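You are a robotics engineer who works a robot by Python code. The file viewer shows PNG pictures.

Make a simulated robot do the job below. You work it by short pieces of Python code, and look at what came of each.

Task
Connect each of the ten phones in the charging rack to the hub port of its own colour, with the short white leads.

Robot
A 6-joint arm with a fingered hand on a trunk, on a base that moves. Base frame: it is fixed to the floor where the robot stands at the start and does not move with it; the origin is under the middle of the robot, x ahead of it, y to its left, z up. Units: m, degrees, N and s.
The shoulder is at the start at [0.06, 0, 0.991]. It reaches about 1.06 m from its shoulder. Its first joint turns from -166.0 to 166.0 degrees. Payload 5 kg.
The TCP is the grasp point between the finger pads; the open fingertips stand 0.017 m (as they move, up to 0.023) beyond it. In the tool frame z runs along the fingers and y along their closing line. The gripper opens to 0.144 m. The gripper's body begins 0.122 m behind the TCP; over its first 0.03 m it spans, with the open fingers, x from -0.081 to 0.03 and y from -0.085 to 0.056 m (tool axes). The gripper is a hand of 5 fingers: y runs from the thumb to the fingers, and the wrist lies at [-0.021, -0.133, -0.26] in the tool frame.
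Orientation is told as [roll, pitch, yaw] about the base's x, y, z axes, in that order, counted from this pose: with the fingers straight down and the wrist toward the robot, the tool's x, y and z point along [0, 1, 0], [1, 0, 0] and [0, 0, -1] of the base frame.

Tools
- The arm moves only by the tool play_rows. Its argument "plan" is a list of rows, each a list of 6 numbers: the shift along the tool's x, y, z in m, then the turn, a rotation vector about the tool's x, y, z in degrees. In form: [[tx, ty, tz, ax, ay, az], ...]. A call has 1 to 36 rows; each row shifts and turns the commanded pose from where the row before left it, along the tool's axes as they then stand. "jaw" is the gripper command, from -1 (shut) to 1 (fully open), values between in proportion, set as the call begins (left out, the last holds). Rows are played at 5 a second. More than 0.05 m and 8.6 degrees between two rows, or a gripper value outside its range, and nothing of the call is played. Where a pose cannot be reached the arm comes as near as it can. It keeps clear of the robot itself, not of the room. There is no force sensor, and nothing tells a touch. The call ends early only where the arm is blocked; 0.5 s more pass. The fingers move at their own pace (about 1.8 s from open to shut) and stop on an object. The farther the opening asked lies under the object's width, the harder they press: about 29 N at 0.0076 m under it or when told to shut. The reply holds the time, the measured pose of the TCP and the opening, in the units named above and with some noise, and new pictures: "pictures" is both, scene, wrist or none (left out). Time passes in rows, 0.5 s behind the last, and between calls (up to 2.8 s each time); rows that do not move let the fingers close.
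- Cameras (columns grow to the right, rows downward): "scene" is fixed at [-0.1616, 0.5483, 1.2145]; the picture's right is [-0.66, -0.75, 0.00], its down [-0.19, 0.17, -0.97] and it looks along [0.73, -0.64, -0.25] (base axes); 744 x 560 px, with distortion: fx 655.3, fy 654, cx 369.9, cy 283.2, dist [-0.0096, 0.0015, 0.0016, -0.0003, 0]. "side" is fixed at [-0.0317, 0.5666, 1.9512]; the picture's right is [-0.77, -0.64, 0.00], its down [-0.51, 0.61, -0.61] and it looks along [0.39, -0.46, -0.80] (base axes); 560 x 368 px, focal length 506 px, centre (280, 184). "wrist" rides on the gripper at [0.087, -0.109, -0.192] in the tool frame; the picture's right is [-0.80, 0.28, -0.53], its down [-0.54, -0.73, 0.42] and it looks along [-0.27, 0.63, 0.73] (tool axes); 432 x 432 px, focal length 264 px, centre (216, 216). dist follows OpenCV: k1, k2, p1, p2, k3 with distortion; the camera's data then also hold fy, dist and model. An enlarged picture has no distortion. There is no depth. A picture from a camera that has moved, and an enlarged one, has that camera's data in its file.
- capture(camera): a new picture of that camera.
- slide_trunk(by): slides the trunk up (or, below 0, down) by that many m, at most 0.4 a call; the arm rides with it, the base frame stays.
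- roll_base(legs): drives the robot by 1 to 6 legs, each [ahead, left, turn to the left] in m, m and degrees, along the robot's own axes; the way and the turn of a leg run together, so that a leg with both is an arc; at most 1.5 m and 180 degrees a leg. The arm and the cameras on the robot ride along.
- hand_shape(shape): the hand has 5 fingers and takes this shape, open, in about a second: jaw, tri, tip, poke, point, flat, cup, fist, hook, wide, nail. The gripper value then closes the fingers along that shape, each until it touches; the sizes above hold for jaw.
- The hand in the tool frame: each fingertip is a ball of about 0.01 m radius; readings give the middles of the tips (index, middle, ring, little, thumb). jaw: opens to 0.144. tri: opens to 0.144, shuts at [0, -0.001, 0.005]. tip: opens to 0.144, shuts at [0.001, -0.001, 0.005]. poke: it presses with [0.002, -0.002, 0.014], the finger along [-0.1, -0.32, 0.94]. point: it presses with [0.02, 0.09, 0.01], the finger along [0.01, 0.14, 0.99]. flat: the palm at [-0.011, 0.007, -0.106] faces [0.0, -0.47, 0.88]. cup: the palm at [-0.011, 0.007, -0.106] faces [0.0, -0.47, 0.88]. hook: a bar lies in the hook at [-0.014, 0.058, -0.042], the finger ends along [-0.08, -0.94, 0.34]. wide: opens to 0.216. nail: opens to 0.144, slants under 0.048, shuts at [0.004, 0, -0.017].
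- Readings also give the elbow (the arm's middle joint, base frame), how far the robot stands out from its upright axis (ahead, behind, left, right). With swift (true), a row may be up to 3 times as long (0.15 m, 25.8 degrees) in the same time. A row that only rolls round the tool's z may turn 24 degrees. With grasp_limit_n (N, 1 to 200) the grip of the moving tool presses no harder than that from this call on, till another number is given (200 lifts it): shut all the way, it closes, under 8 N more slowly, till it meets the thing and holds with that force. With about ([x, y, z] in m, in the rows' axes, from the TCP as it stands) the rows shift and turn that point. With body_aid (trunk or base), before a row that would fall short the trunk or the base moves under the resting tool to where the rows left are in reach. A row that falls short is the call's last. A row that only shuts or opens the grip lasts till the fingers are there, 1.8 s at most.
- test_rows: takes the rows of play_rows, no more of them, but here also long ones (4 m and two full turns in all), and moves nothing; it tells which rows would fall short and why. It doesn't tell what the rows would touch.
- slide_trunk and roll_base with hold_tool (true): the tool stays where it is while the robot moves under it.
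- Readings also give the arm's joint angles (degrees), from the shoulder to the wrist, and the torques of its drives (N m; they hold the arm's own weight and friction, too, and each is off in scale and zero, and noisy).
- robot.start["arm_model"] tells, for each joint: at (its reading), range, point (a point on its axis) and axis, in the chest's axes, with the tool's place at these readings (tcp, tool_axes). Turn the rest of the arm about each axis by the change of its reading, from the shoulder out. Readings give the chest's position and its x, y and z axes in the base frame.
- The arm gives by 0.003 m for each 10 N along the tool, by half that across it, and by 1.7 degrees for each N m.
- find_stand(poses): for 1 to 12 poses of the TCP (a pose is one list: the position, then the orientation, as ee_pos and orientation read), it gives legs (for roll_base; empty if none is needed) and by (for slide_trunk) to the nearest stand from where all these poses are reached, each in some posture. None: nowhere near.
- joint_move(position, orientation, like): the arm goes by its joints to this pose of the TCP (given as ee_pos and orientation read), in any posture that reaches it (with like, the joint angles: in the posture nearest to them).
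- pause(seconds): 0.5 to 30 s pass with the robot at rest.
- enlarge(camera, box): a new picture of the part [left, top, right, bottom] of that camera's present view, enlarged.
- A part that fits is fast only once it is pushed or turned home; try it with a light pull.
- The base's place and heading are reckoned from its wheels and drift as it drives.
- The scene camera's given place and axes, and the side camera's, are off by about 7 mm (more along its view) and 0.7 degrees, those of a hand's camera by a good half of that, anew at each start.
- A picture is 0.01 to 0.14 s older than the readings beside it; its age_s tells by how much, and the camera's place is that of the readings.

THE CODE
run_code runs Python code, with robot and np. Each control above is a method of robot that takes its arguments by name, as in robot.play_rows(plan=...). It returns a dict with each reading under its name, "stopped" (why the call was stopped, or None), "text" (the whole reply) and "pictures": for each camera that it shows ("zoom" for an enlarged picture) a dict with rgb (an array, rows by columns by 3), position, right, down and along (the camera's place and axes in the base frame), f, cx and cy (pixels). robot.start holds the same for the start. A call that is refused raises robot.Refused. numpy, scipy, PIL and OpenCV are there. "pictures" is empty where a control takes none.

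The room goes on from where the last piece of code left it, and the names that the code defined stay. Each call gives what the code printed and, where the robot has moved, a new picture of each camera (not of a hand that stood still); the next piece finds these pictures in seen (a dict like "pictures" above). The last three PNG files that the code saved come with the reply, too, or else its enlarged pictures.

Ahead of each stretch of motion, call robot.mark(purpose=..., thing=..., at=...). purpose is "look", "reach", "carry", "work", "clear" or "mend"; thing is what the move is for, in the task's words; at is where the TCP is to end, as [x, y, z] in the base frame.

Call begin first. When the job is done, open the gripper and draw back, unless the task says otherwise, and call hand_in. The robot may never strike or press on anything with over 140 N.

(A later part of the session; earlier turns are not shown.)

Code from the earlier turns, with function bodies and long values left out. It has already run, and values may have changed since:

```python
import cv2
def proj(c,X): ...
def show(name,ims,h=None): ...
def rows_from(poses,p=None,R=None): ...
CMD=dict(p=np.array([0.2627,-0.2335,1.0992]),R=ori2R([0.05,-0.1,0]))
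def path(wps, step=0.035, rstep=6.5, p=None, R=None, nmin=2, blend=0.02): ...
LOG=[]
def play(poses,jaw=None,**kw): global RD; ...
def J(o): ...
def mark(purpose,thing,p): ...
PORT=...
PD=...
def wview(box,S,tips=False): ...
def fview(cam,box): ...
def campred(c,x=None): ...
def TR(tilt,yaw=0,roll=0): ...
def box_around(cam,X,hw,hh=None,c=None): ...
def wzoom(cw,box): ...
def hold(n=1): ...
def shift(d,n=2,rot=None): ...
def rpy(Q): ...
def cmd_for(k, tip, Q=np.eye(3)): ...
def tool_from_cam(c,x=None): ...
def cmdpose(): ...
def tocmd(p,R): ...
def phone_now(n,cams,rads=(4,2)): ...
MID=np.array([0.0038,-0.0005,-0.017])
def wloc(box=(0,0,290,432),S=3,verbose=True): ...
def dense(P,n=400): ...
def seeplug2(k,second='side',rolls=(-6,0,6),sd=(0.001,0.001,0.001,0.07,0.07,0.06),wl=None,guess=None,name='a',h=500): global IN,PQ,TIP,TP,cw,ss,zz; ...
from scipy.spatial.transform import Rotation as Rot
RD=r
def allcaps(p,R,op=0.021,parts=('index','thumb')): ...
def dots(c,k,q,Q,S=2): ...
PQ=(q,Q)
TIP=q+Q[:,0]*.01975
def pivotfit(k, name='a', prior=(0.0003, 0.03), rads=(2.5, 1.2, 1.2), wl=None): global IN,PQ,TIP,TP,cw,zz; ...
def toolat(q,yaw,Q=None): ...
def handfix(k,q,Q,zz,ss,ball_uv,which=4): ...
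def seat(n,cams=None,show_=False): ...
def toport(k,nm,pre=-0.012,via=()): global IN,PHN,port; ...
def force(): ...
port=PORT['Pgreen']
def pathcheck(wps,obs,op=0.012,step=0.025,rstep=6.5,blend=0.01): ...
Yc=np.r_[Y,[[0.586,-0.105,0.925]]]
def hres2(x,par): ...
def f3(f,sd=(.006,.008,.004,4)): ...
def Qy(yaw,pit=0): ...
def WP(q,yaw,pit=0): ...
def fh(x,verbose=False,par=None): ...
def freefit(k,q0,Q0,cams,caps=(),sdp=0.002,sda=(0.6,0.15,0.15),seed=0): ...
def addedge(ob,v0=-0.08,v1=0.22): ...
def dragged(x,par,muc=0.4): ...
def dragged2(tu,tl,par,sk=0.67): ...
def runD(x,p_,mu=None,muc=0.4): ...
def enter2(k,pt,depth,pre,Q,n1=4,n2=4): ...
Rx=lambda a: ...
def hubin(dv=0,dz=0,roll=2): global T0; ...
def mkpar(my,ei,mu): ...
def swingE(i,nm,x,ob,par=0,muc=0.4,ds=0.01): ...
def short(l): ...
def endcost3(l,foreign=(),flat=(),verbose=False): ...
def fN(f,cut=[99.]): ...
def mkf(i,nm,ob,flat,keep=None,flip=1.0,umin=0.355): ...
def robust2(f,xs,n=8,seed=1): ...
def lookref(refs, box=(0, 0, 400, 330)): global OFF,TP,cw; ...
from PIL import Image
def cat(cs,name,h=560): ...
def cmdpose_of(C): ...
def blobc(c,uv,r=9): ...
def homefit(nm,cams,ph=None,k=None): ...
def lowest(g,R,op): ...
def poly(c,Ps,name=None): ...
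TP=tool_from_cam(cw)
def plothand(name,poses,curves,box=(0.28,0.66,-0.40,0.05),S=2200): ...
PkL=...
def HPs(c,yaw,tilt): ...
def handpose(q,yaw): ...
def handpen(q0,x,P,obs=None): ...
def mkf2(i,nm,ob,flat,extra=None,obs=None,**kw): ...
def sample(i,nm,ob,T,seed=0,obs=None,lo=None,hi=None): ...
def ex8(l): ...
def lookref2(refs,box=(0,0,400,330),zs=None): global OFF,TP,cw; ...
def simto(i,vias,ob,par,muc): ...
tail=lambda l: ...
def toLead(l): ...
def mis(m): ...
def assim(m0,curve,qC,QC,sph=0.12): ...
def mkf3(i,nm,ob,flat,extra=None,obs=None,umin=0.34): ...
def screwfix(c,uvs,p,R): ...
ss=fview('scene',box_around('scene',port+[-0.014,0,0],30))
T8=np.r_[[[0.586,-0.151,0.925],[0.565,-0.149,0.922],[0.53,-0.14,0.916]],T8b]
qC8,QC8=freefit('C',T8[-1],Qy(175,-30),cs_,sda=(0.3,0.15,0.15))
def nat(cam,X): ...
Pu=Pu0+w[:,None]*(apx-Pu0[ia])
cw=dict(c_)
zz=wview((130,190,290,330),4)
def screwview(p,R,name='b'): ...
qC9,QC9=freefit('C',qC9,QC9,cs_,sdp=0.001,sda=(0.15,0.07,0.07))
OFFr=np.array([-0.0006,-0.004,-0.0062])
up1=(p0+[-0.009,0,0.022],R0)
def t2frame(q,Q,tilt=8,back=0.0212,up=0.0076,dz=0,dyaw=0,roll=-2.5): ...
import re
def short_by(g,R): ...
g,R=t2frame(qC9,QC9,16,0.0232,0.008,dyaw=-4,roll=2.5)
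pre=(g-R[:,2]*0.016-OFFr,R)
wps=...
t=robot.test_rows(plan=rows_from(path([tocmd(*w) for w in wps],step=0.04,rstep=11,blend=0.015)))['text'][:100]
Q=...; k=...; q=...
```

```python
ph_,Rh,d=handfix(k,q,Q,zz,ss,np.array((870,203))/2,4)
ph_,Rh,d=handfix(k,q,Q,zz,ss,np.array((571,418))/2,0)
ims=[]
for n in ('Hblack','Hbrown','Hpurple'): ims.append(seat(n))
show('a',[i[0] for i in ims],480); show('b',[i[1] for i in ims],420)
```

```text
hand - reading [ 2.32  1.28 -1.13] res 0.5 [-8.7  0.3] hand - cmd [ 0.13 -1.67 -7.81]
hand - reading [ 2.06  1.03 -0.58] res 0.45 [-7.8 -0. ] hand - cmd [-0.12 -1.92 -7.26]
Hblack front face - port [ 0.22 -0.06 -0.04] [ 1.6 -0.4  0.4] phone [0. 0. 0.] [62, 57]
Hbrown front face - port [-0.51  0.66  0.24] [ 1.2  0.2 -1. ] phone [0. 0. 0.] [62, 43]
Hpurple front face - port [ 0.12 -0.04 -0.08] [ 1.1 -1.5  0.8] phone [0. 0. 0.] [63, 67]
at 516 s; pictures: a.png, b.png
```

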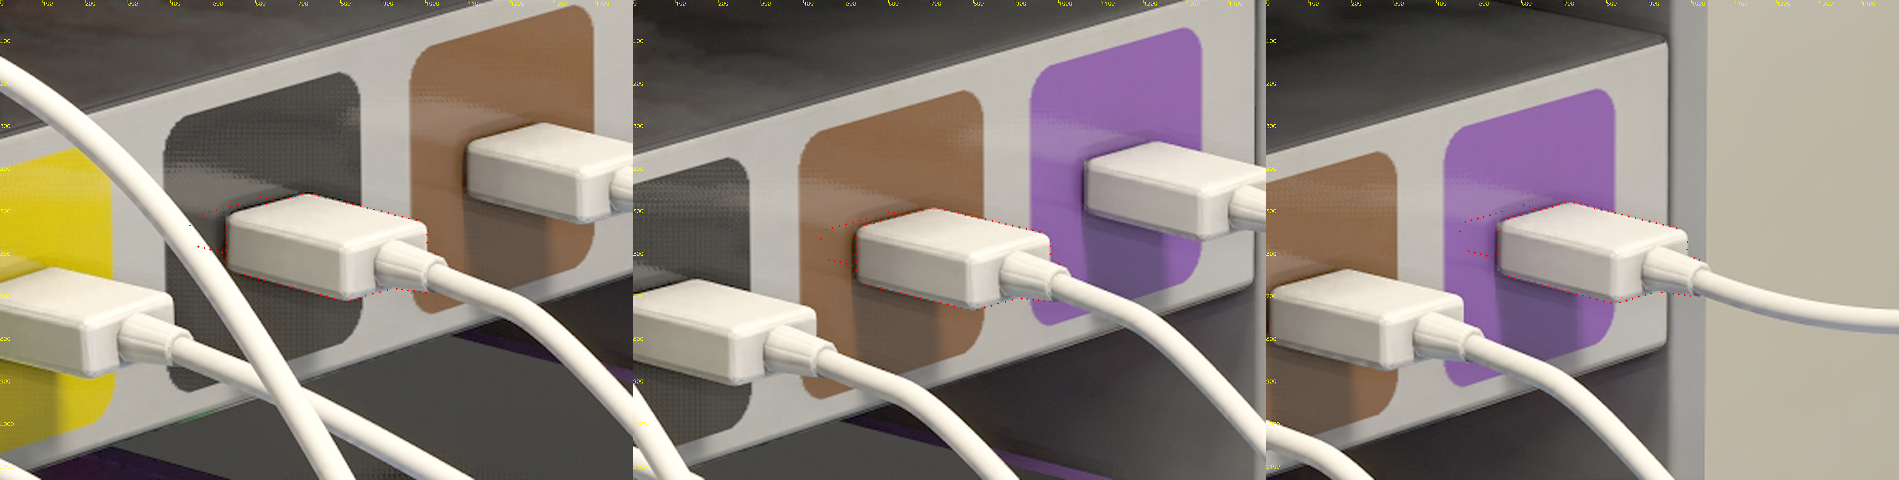

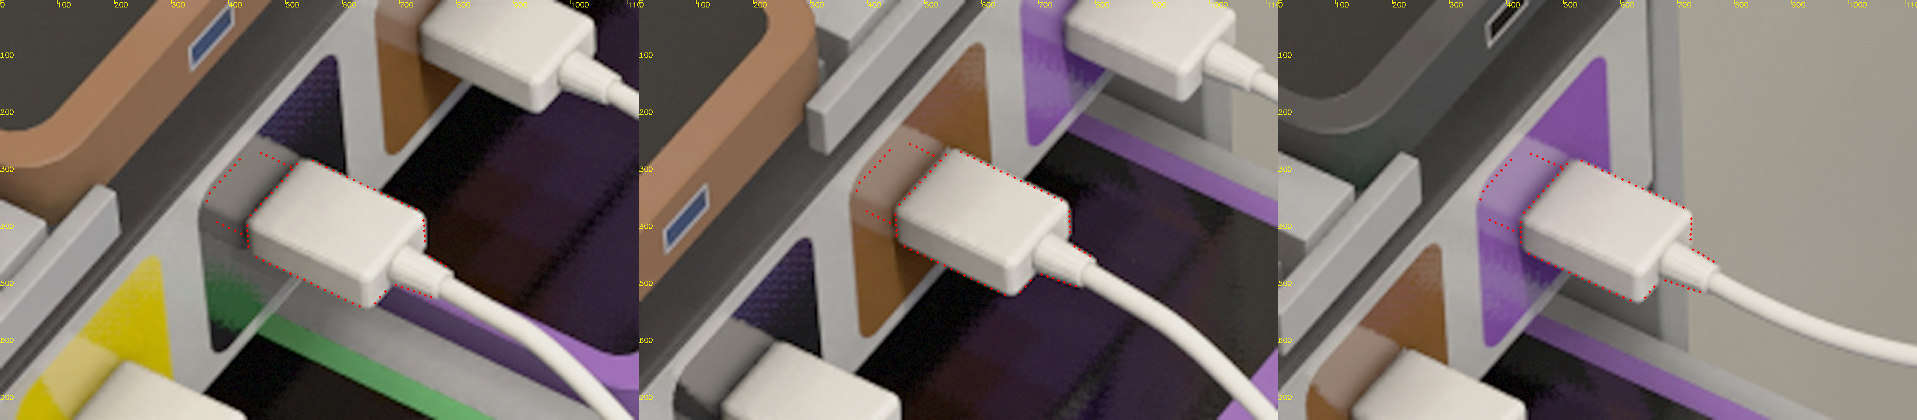

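```python
OFFr=np.array([-0.0001,-0.0020,-0.0071])
t=tocmd(g-OFFr,R); ps=path([t],nmin=4); tt=robot.test_rows(plan=rows_from(ps))['text'][:120]; print(tt)
if tt.startswith('every'):
    mark('reach','lead 9, phone plug',t[0]); play(ps)
    zz=wview((130,210,270,330),4); ss=fview('scene',box_around('scene',q+[0.01,0,0.012],36))
    play(hold(2),jaw=-1,grasp_limit_n=10)
    zz2=wview((130,210,270,330),4); ss2=fview('scene',box_around('scene',q+[0.01,0,0.012],36))
    show('a',[zz,ss],560); show('b',[zz2,ss2],560)
```

```text
every row is in reach
fingertips at the last pose, as now bent (base frame): [[0.334, -0.136, 0.808], [0.34, -0.157, 0.8
t 517.4 stop None cmd [ 321.4 -197.9  798.3] open 0.0123 tips [  4.   16.1 -16.3   2.6 -18.4 -17.9] tq [0.59, -20.42, 0.38, -15.59, 1.69, 1.49, 0.08] chz 0.8703
t 518.7 stop None cmd [ 321.4 -197.9  798.3] open 0.0 tips [  5.3   7.1 -15.    3.5 -10.3 -18.3] tq [1.03, -21.05, 0.09, -15.53, 1.4, 1.62, 0.08] chz 0.8702
at 519 s; pictures: scene, wrist, side, a.png, b.png
```

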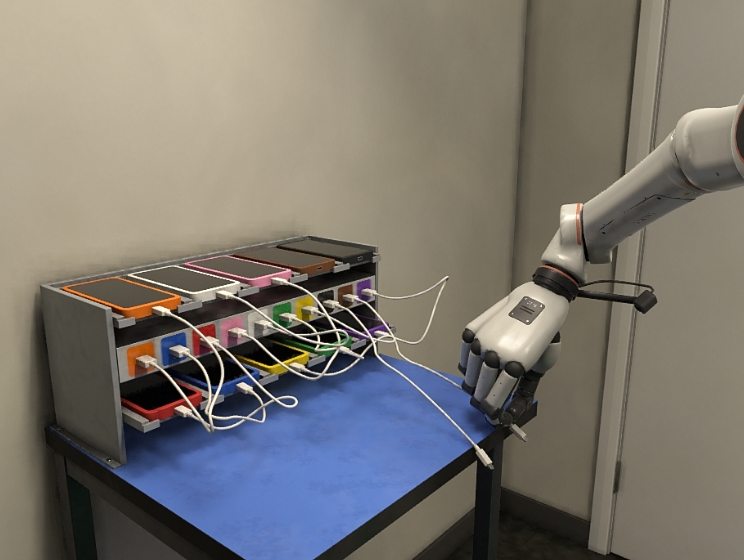

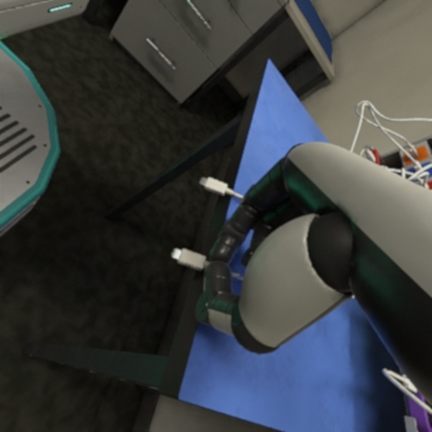

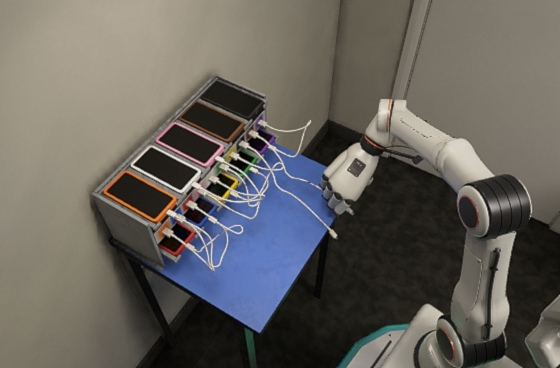

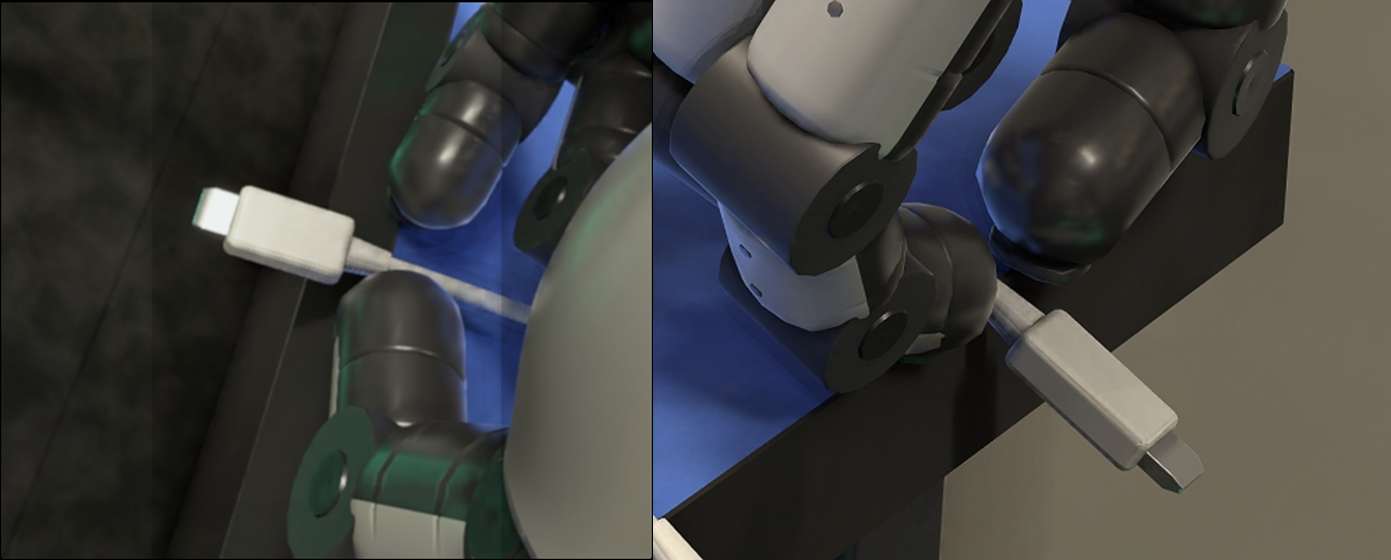

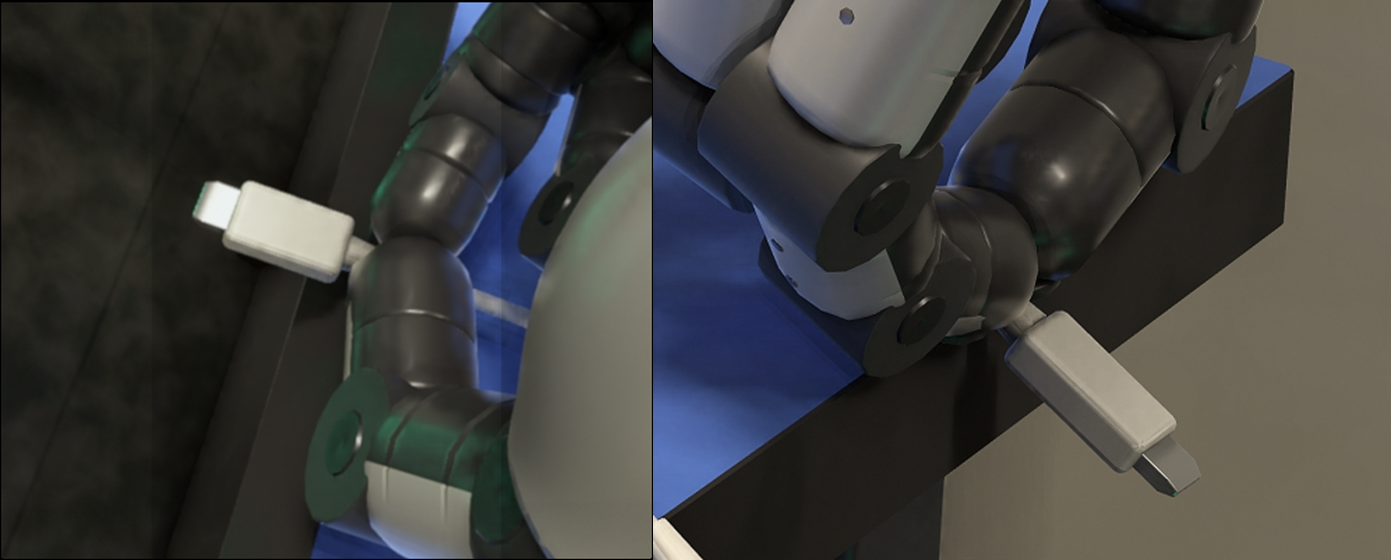

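```python
ph_,Rh=cmdpose(); ph_=ph_+OFFr
c_=wview((140,190,290,340),3); cw=dict(c_); l_=campred(c_); pr_,Rr_=tool_from_cam(l_); cw.update(p=l_['p']+(ph_-pr_),R=l_['R'])
zz=wzoom(cw,box_around('wrist',qC9,40)); ss=fview('scene',box_around('scene',qC9,32))
q,Q=freefit('C',qC9,QC9,[ss,zz],allcaps(ph_,Rh,0.0),sdp=0.001,sda=(0.15,0.08,0.08)); IN=(Rh.T@(q-ph_),Rh.T@Q); print(IN[0]*1e3,rpy(TR(15)@IN[1]))
show('a',[dots(c,'C',q,Q) for c in (ss,zz)],500)
OFF=np.array([-0.002,-0.003,-0.0055])
p0,R0=cmdpose()
def WPr(q,yaw,pit=0,roll=0):
    t=toolat(np.array(q),0,Qy(yaw,pit)@Rx(roll)); return (t[0]-OFF,t[1])
wps=[(p0+[0.004,0,0.026],R0),WPr((0.345,-0.195,0.885),138,-10,-8),WPr((0.405,-0.17,0.96),85,0,-4),WPr((0.525,-0.143,0.994),24,0,0)]
pp=pathcheck(wps,{'t8':dense(T8),'pu':dense(Pu),'pink':dense(PkL),'ye':dense(Yc)},op=0.0,step=0.024,rstep=8,blend=0.015)
print(len(pp), robot.test_rows(plan=rows_from(pp))['text'][:200])
```

```text
free [ 297.3 -199.7  788.1] [ -5.   29.1 178.6] 38.9
[24.0771 -1.7951 -1.8295] [-6.8  2.4  2.8]
[ 318 -202  800] 175 t8 ind 45 | pu lit 121 | pink pal 158 | ye lit 93 rack 182.4 cam [ 182 -300  973]
[ 320 -202  812] 175 t8 ind 51 | pu lit 119 | pink pal 157 | ye lit 89 rack 181.2 cam [ 184 -301  985]
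[ 324 -203  823] 171 t8 ind 56 | pu lit 112 | pink pal 157 | ye lit 82 rack 175.1 cam [ 187 -295  998]
[ 330 -204  831] 165 t8 ind 59 | pu lit 100 | pink rin 155 | ye lit 76 rack 167.0 cam [ 192 -287 1011]
[ 336 -206  841] 159 t8 ind 64 | pu lit 88 | pink rin 155 | ye lit 73 rack 159.8 cam [ 198 -278 1025]
[ 343 -207  852] 152 t8 ind 69 | pu lit 75 | pink ind 153 | ye rin 72 rack 154.6 cam [ 207 -269 1041]
[ 351 -209  863] 144 t8 ind 76 | pu lit 58 | pink ind 149 | ye rin 70 rack 148.0 cam [ 218 -260 1058]
[ 358 -211  875] 137 t8 ind 83 | pu lit 41 | pink ind 148 | ye mid 68 rack 144.0 cam [ 231 -251 1076]
[ 365 -209  887] 128 t8 ind 89 | pu lit 33 | pink ind 148 | ye ind 61 rack 139.8 cam [ 239 -235 1091]
[ 372 -206  900] 119 t8 ind 95 | pu lit 31 | pink ind 149 | ye ind 60 rack 137.3 cam [ 247 -217 1105]
[ 379 -203  912] 109 t8 ind 102 | pu lit 35 | pink ind 153 | ye ind 63 rack 138.4 cam [ 259 -199 1120]
[ 386 -200  924] 100 t8 ind 107 | pu rin 40 | pink ind 159 | ye ind 67 rack 138.0 cam [ 272 -182 1136]
[ 393 -197  936] 90 t8 ind 112 | pu rin 43 | pink ind 165 | ye ind 71 rack 139.1 cam [ 288 -167 1151]
[ 401 -193  947] 81 t8 ind 114 | pu rin 46 | pink ind 166 | ye ind 74 rack 133.2 cam [ 307 -153 1165]
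[ 415 -188  953] 71 t8 ind 109 | pu rin 46 | pink ind 159 | ye ind 70 rack 123.9 cam [ 330 -134 1172]
[ 430 -182  958] 63 t8 ind 103 | pu rin 46 | pink thu 151 | ye ind 65 rack 115.4 cam [ 355 -118 1178]
[ 443 -176  963] 54 t8 ind 96 | pu mid 48 | pink thu 140 | ye ind 62 rack 108.6 cam [ 380 -104 1184]
[ 456 -171  967] 46 t8 ind 89 | pu mid 52 | pink thu 128 | ye ind 62 rack 103.2 cam [ 405  -93 1189]
[ 467 -167  971] 39 t8 ind 84 | pu mid 56 | pink thu 116 | ye ind 64 rack 99.0 cam [ 428  -84 1194]
[ 478 -163  974] 33 t8 ind 80 | pu mid 60 | pink thu 105 | ye ind 67 rack 95.1 cam [ 449  -77 1198]
[ 487 -159  977] 27 t8 ind 78 | pu mid 65 | pink thu 97 | ye ind 70 rack 91.2 cam [ 468  -72 1201]
[ 494 -156  980] 22 t8 ind 76 | pu mid 69 | pink thu 90 | ye ind 74 rack 87.7 cam [ 483  -68 1204]
[ 500 -154  982] 19 t8 ind 76 | pu mid 72 | pink thu 85 | ye ind 77 rack 84.6 cam [ 495  -66 1206]
23 every row is in reach
fingertips at the last pose, as now bent (base frame): [[0.521, -0.087, 1.003], [0.488, -0.097, 1.052], [0.464, -0.107, 1.056], [0.448, -0.115, 1.06], [0.51, -0.073, 1.007]]
at 519 s; pictures: scene, wrist, side, a.png
```

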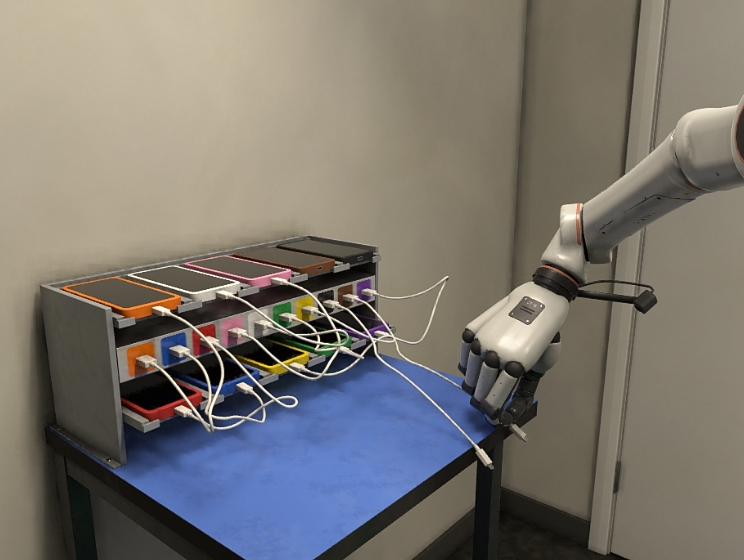

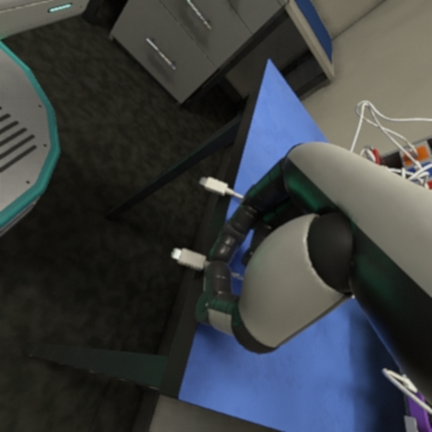

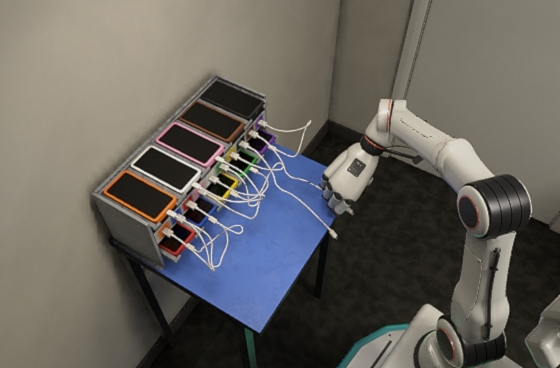

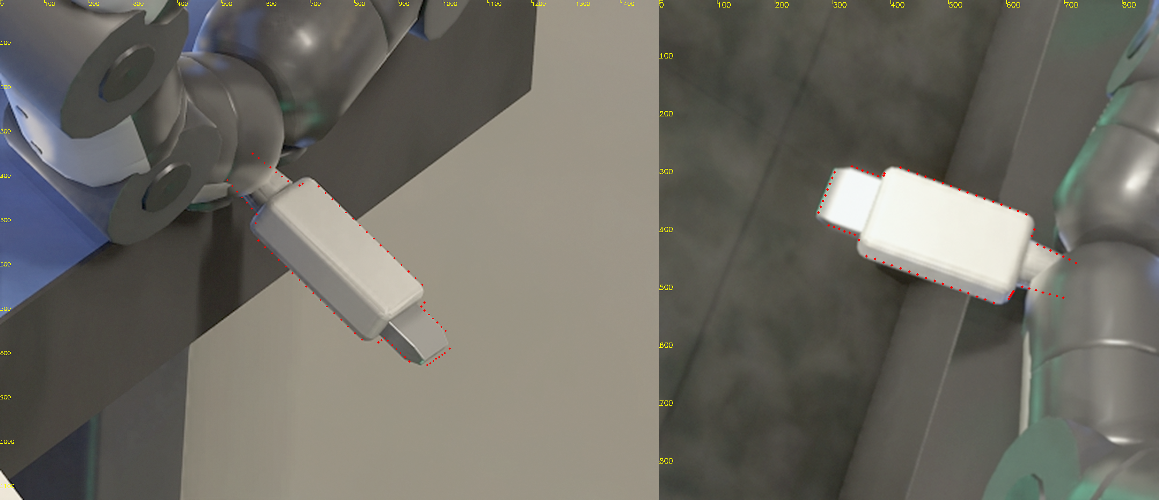

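```python
INraw=IN
IN=(np.array([0.025,-0.001,-0.0045]),TR(15).T@Rot.from_euler('xyz',[-5,-7,1.5],degrees=True).as_matrix())
wps=[(p0+[0.004,0,0.026],R0),WPr((0.345,-0.195,0.885),138,-6,-6),WPr((0.405,-0.17,0.96),85,0,-3),WPr((0.525,-0.143,0.994),24,0,0)]
pp=path([tocmd(*w) for w in wps],step=0.024,rstep=8,blend=0.015)
t=robot.test_rows(plan=rows_from(pp))['text'][:100]; print(t)
if t.startswith('every'):
    mark('carry','lead 9 to the brown phone',tocmd(*wps[-1])[0])
    play(pp,swift=True)
    seeplug2(k,'scene',wl=wloc((0,0,380,330)),sd=(0.0012,0.0012,0.002,0.14,0.13,0.09))
```

```text
every row is in reach
fingertips at the last pose, as now bent (base frame): [[0.522, -0.086, 1.004]
t 523.6 stop None cmd [ 504.8 -149.6  991.6] open 0.0 tips [  5.3   7.1 -15.    3.5 -10.3 -18.3] tq [0.52, -23.59, -0.2, -19.4, -1.81, -1.47, 0.03] chz 0.8702
loc inliers 133 d [-1.7  0.1 -0.7]
   [ 522.09 -141.5   991.69] [ 3.8  7.4 27.6] 62.5 -0.14
   [ 521.99 -141.43  991.72] [ 3.5  7.5 27. ] 62.2 -0.28
   [ 521.99 -141.38  991.72] [ 4.8  7.4 27.7] 62.2 -0.26
  ref [ 521.93 -141.4   991.77] [ 3.7  7.4 27.7] du -0.36 n [68, 76] med 0.18 sd [0.05 0.02 0.02 0.17 0.1  0.12]
in hand [24.33 -1.88 -1.14] [-1.4  1.5  4.5] tip [ 537.2  -133.37  989.54] tool-cmd [-4.37 -2.38 -4.74]
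balls in plug frame [-22.8  -7.4   7.7] [-24.1  10.1  10.8]
at 524 s; pictures: scene, wrist, side, a.png
```

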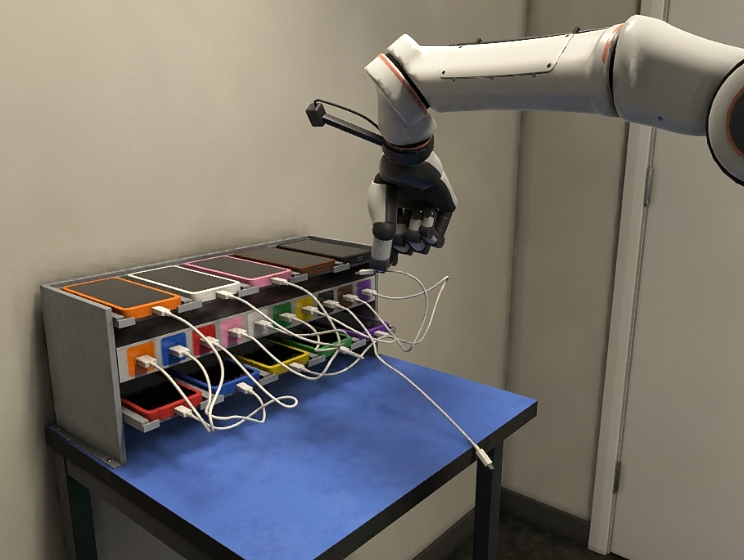

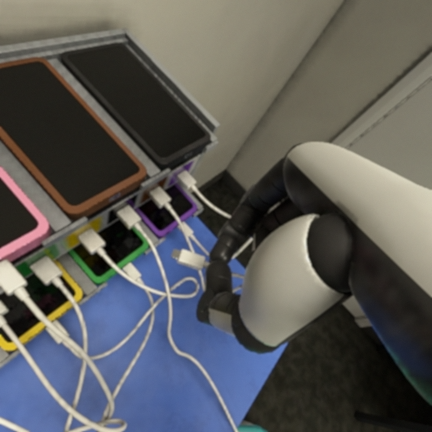

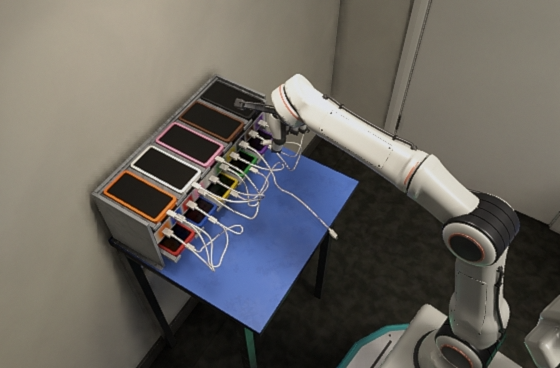

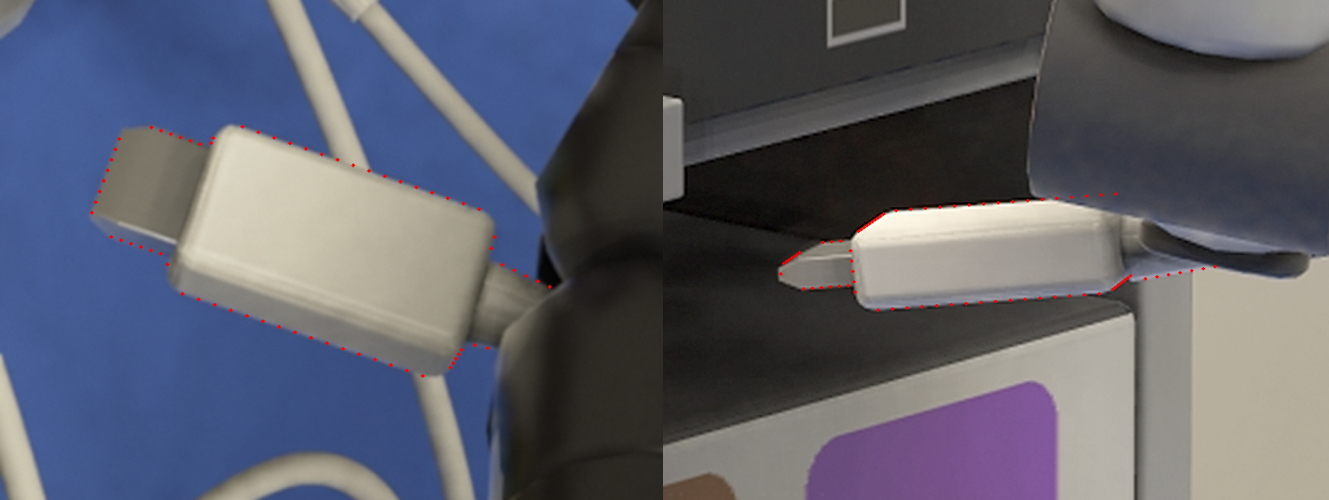

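```python
pe=PORT['Pbrown']; i1=screwview(*TP)
t=robot.test_rows(plan=rows_from([cmd_for(k,pe+[d,0,0]) for d in (-0.012,0.004,0.02)]))['text'][:200]; print(t)
if t.startswith('every'):
    mark('carry','lead 9 to the brown phone',cmd_for(k,pe+[-0.012,0,0])[0])
    toport(k,'Pbrown',-0.012)
    i2=screwview(*TP)
    ss=fview('scene',box_around('scene',port+[-0.012,0,0],30))
    show('b',[dots(ss,k,*PQ),i2],600); print(np.array(RD['ee_pos'])-CMD['p'],np.array(LOG[-2][1]['ee_pos'])-LOG[-2][0]['p'])
```

```text
screws right/down mm [[-0.49, 0.0], [-0.47, 0.13]]
every row is in reach
fingertips at the last pose, as now bent (base frame): [[0.599, -0.054, 0.997], [0.563, -0.048, 1.057], [0.537, -0.047, 1.06], [0.519, -0.046, 1.063], [0.595, -0.036, 1.0]]
t 525.2 stop None cmd [ 559.8 -127.4  982.6] open 0.0 tips [  5.3   7.1 -15.    3.5 -10.3 -18.3] tq [1.26, -27.71, 0.63, -17.71, -2.4, -1.39, -0.02] chz 0.8702
loc inliers 72 d [-0.4  0.2 -0.4]
slide 0.13 side -0.06 pivot 0.2 roll -10.0 n 71 med 0.2 n dir [ 0.   -0.9   0.43] tip [ 597.37 -128.84  984.81] [-9.6  0.3 -0.1] tool-cmd [-3.07 -1.23 -5.57]
phone (wrist) [ 0.35  0.07 -0.09]
tip-port [-10.73   1.29  -1.21] in hand [24.46 -1.88 -1.11] [-11.5   1.4   4.4] [-6.9, 20.1, 0.0, 69.7, -65.0, 94.9, 73.7]
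screws right/down mm [[-0.06, -0.09], [-2.31, 3.27]]
[-0.0016 -0.0026 -0.0053] [-0.0025 -0.0029 -0.0053]
at 525 s; pictures: scene, wrist, side, a.png, b.png
```

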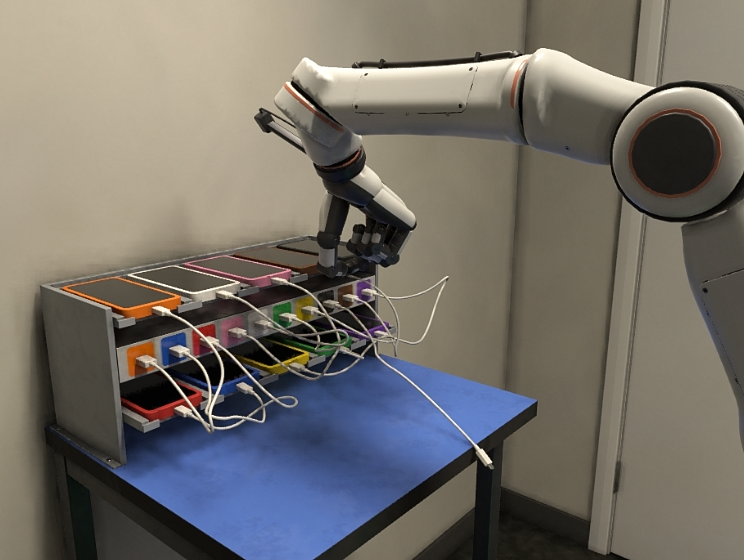

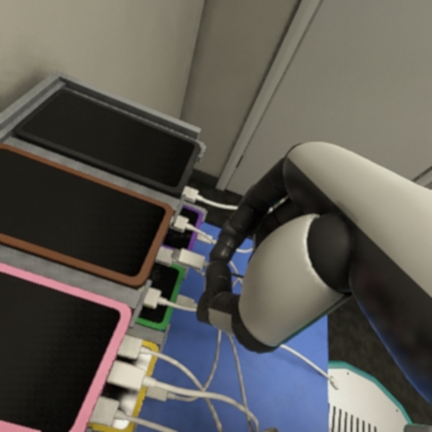

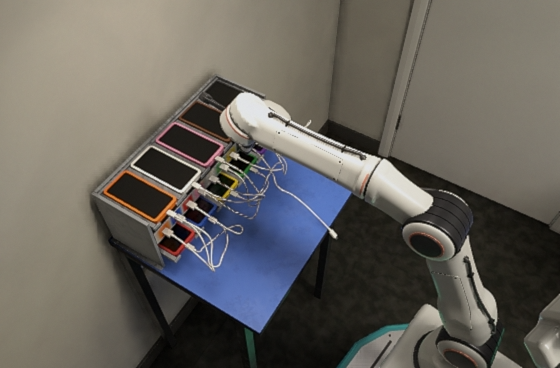

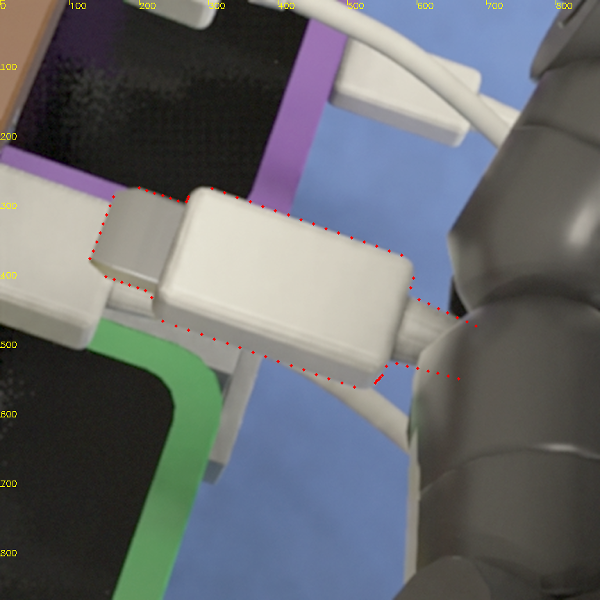

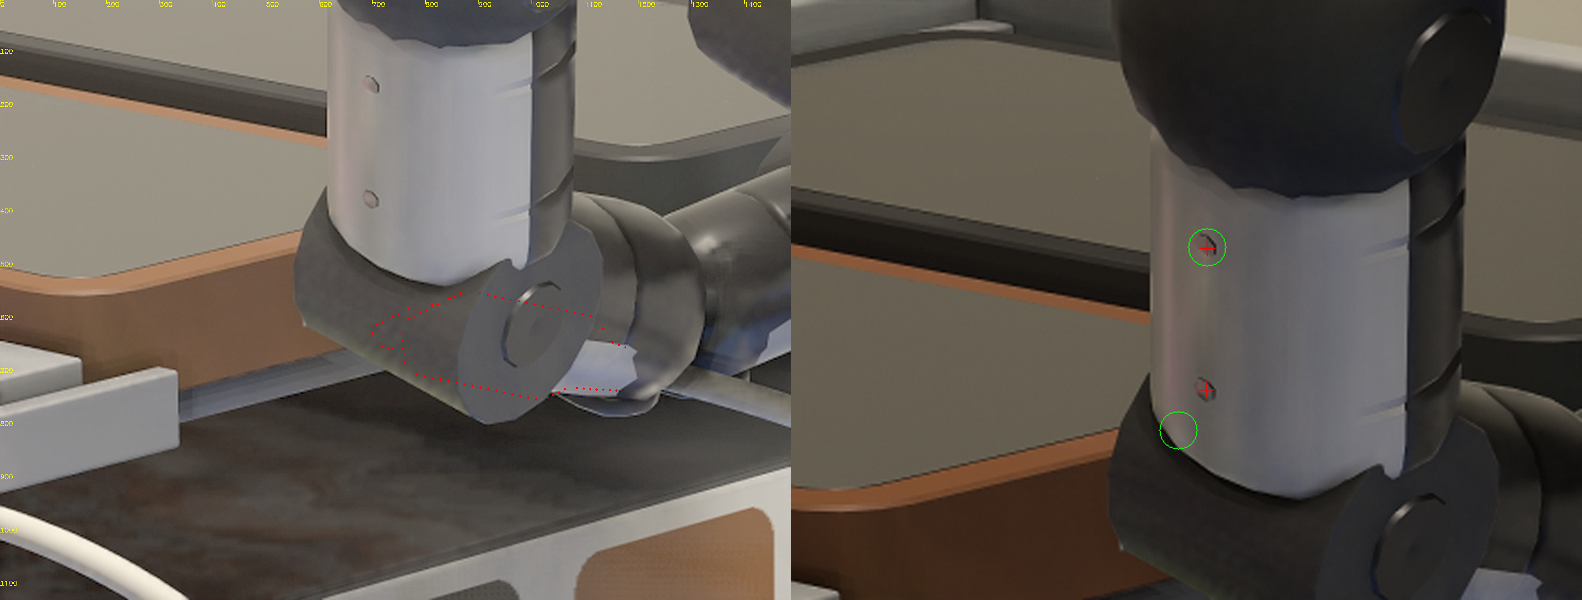

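```python
q_,Q_=PQ; zc=wzoom(cw,box_around('wrist',q_,22)); ims=[]
for dr in (0,10):
    Qr=Q_@Rx(dr); im=cv2.resize(zc['rgb'],None,fx=2,fy=2,interpolation=cv2.INTER_CUBIC); D=PD['C']
    for x0,x1,w,h in ((-0.009,0.009,D['w']-0.0004,D['h']-0.0004),(0.0112,0.016,D['mw'],D['mh'])):
        for sy in (-1,1):
            for sz in (-1,1):
                P_=q_+np.array([[x,sy*w,sz*h] for x in np.linspace(x0,x1,7)])@Qr.T
                for uv in proj(zc,P_)*2+.5: cv2.circle(im,(int(uv[0]),int(uv[1])),2,(255,0,0) if sz>0 else (0,0,255),-1)
    ims.append(im)
show('a',ims,864)
```

```text
at 525 s; pictures: a.png
```

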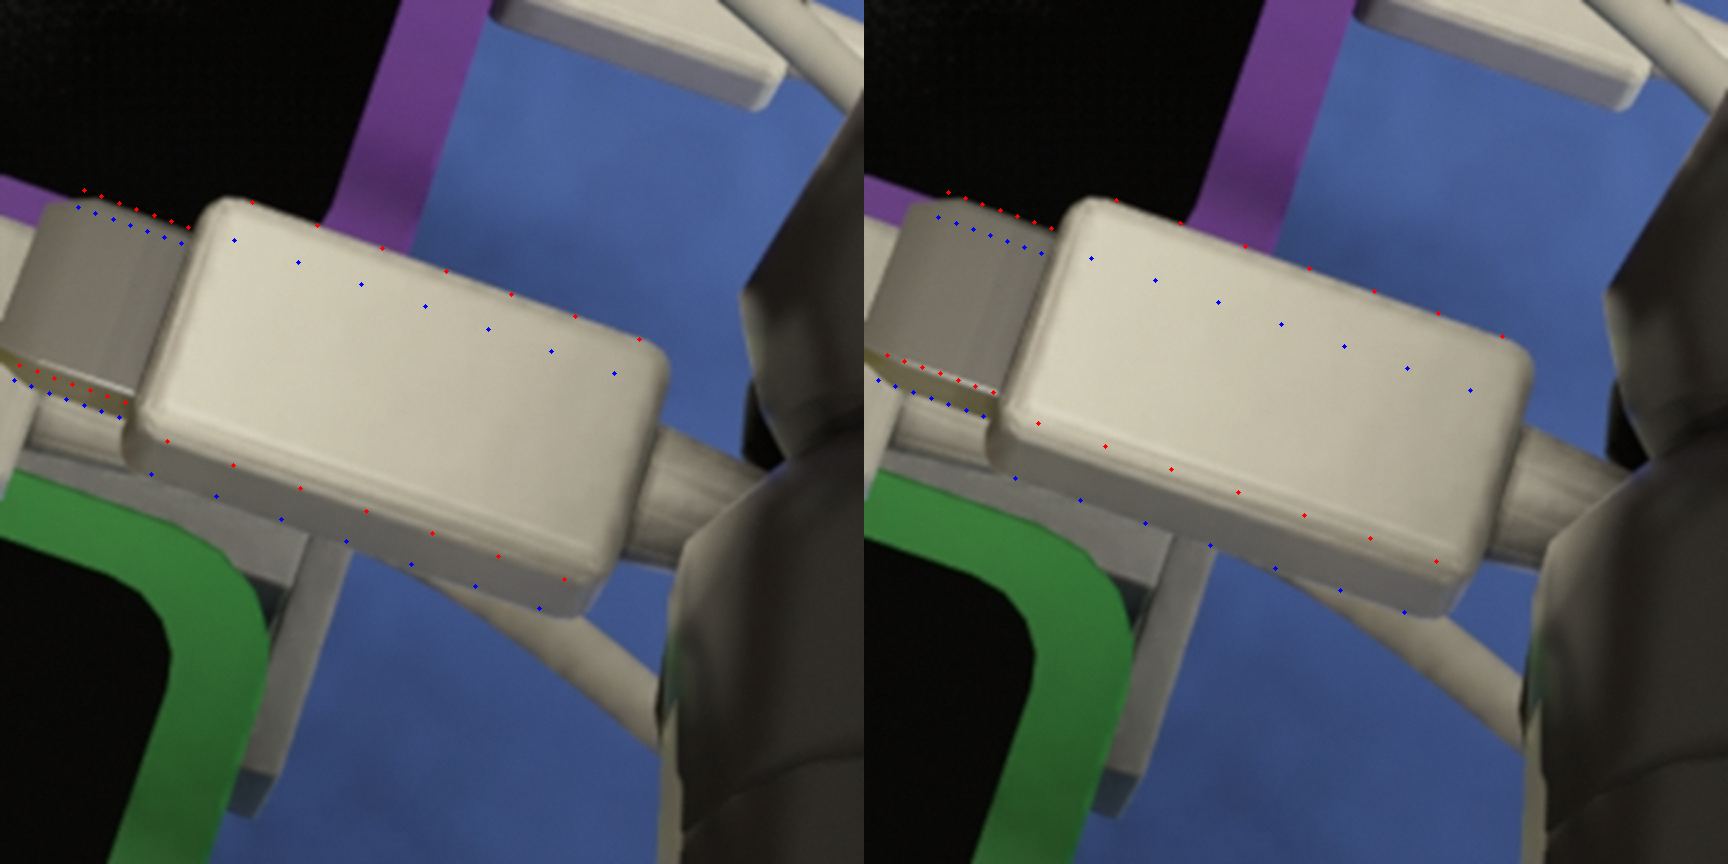

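```python
IN=(IN[0],IN[1]@Rx(9.5))
mark('work','lead 9 into the brown phone',cmd_for(k,port+[0.004,0,0])[0])
T0=np.array(RD['joint torques'])
play(enter2(k,port+[-0.0003,0,0.0],0.004,-0.002,Rx(0)))
def look3(nm,slide=0.001):
    global IN
    IN=(IN[0]-IN[1][:,0]*slide,IN[1]); IN=pivotfit(k,rads=(8,4,2,1.2),prior=(0.0003,0.005)); print('tip-port',np.round((TIP-PORT[nm])*1e3,2),'F',force(),np.round((np.array(RD['ee_pos'])-CMD['p'])*1e3,1))
    print('phone (wrist)',np.round(phone_now(nm,[wzoom(cw,box_around('wrist',PORT[nm]+[0.02,0,0],80))])*[1e3,1e3,57.3],2))
look3('Pbrown')
```

```text
t 527.3 stop None cmd [ 574.3 -128.7  983.6] open 0.0 tips [  6.4   7.  -15.1   3.5 -10.3 -18.3] tq [0.61, -27.47, -0.06, -19.12, -2.31, -2.13, 0.1] chz 0.8702
loc inliers 66 d [-0.2 -0.5 -0.6]
slide 0.05 side 0.16 pivot -2.4 roll -0.0 n 56 med 0.17 n dir [ 0.   -0.9   0.43] tip [ 610.08 -130.08  987.13] [-0.1  0.7  2.4] tool-cmd [-3.82 -2.6  -4.08]
tip-port [2.33 0.11 1.11] F 4.5 [-1.9 -3.5 -5.5]
phone (wrist) [ 0.98  0.09 -0.1 ]
at 527 s; pictures: scene, wrist, side, a.png
```

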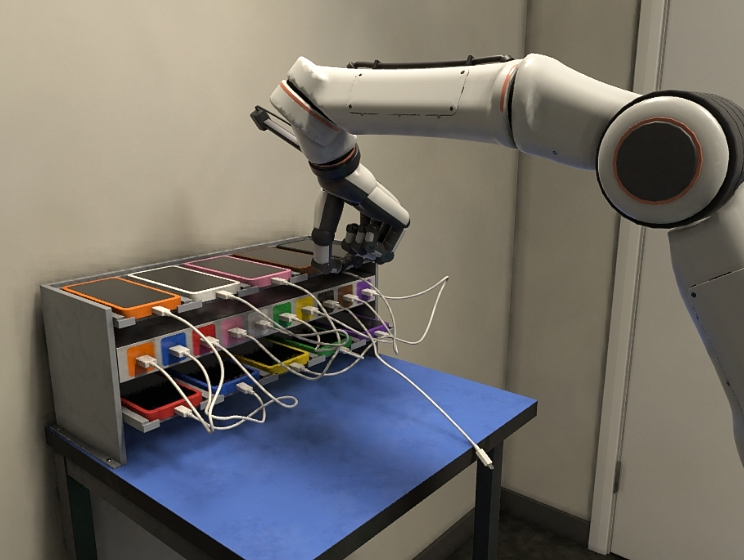

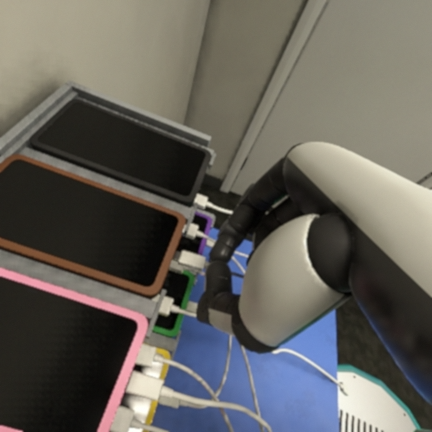

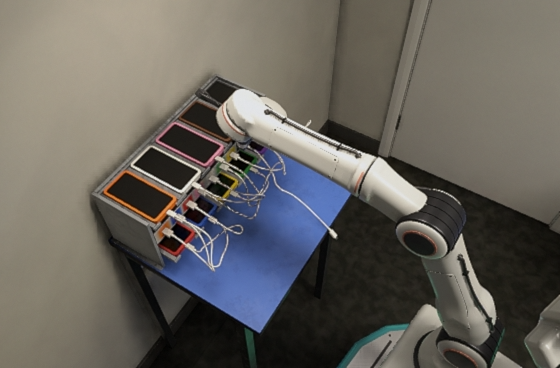

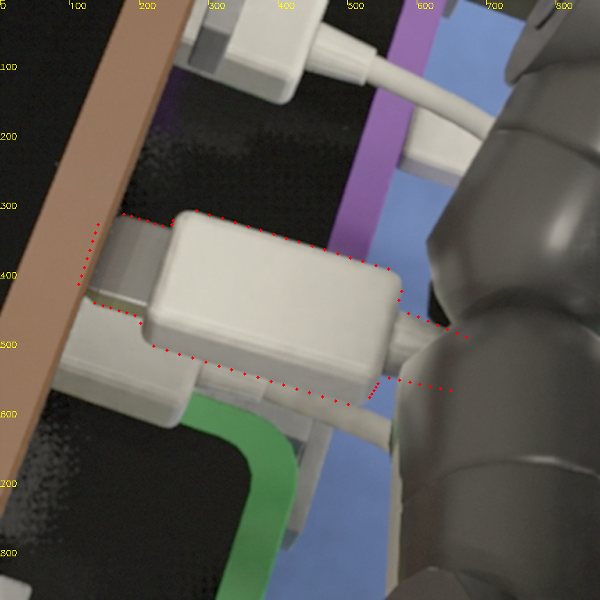

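```python
play(shift([0.0038,0.0010,-0.0010],3)); look3('Pbrown',0.0007)
```

```text
t 528.1 stop None cmd [ 578.1 -127.7  982.6] open 0.0 tips [  5.    7.4 -15.1   1.5 -10.7 -17.4] tq [-0.01, -27.31, 0.04, -20.13, -2.46, -2.45, 0.29] chz 0.8702
loc inliers 76 d [-1.  -0.7 -1. ]
slide -0.62 side -0.28 pivot 3.2 roll -0.0 n 53 med 0.2 n dir [ 0.04 -0.9   0.43] tip [ 611.22 -130.28  986.75] [-0.1 -0.7 -0.6] tool-cmd [-5.19 -2.14 -4.23]
tip-port [ 3.46 -0.09  0.73] F 6.7 [-3.4 -3.6 -5.1]
phone (wrist) [ 0.98  0.06 -0.07]
at 528 s; pictures: scene, wrist, side, a.png
```

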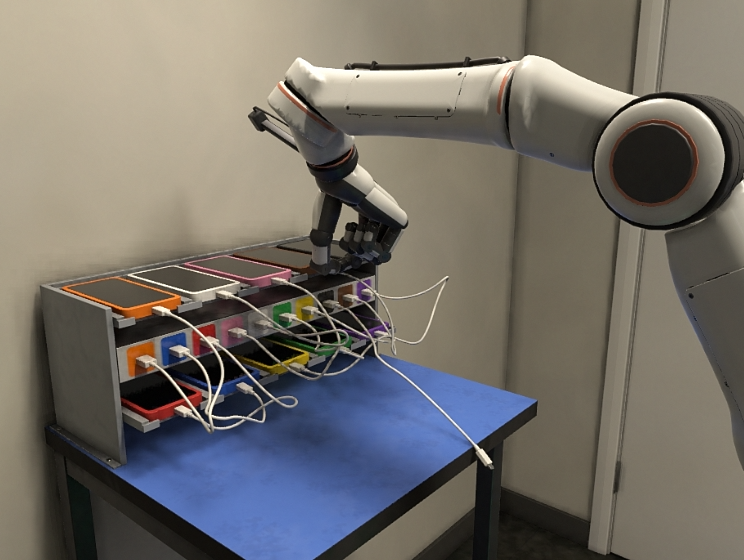

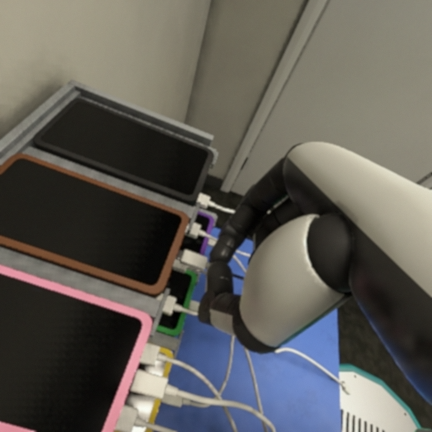

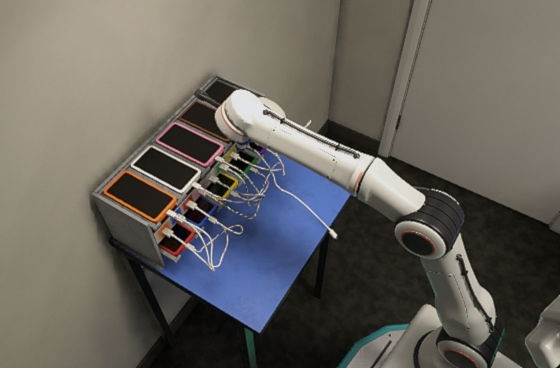

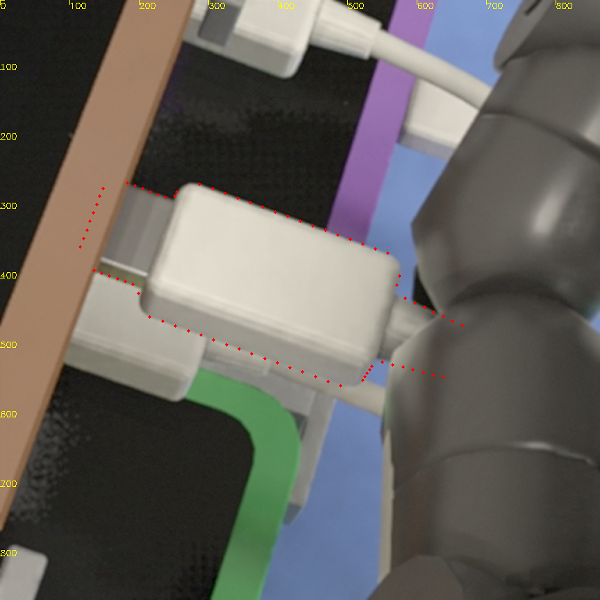

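```python
def homelook(nm):
    global cw,TP
    cw=wloc(); TP=tool_from_cam(cw); print('tool-cmd',np.round((TP[0]-cmdpose()[0])*1e3,2),'F',force())
    ph=phone_now(nm,[wzoom(cw,box_around('wrist',PORT[nm]+[0.02,0,0],80))]); print('phone (wrist)',np.round(ph*[1e3,1e3,57.3],2),'(scene)',np.round(phone_now(nm,[fview('scene',box_around('scene',PORT[nm]+[0.03,0,0],60))])*[1e3,1e3,57.3],2))
    return homefit(nm,[wzoom(cw,box_around('wrist',PORT[nm]-[0.008,0,0],28))],ph)
play(shift([0.0085,0,-0.0009],4)); show('a',homelook('Pbrown'),600)
```

```text
t 529.4 stop None cmd [ 586.6 -127.6  981.7] open 0.0 tips [  5.6   8.  -15.8   1.1 -11.4 -18.1] tq [-2.29, -26.89, 0.15, -21.94, -2.15, -4.18, 0.62] chz 0.8704
loc inliers 59 d [-0.2 -1.3  1.6]
tool-cmd [-8.15 -1.29 -2.75] F 16.3
phone (wrist) [ 1.    0.19 -0.17] (scene) [-0.07  0.67  0.27]
Pbrown front face - port [-0.53  0.6   1.35] [ 0.3 -6.6  2.6] [35]
at 529 s; pictures: scene, wrist, side, a.png
```

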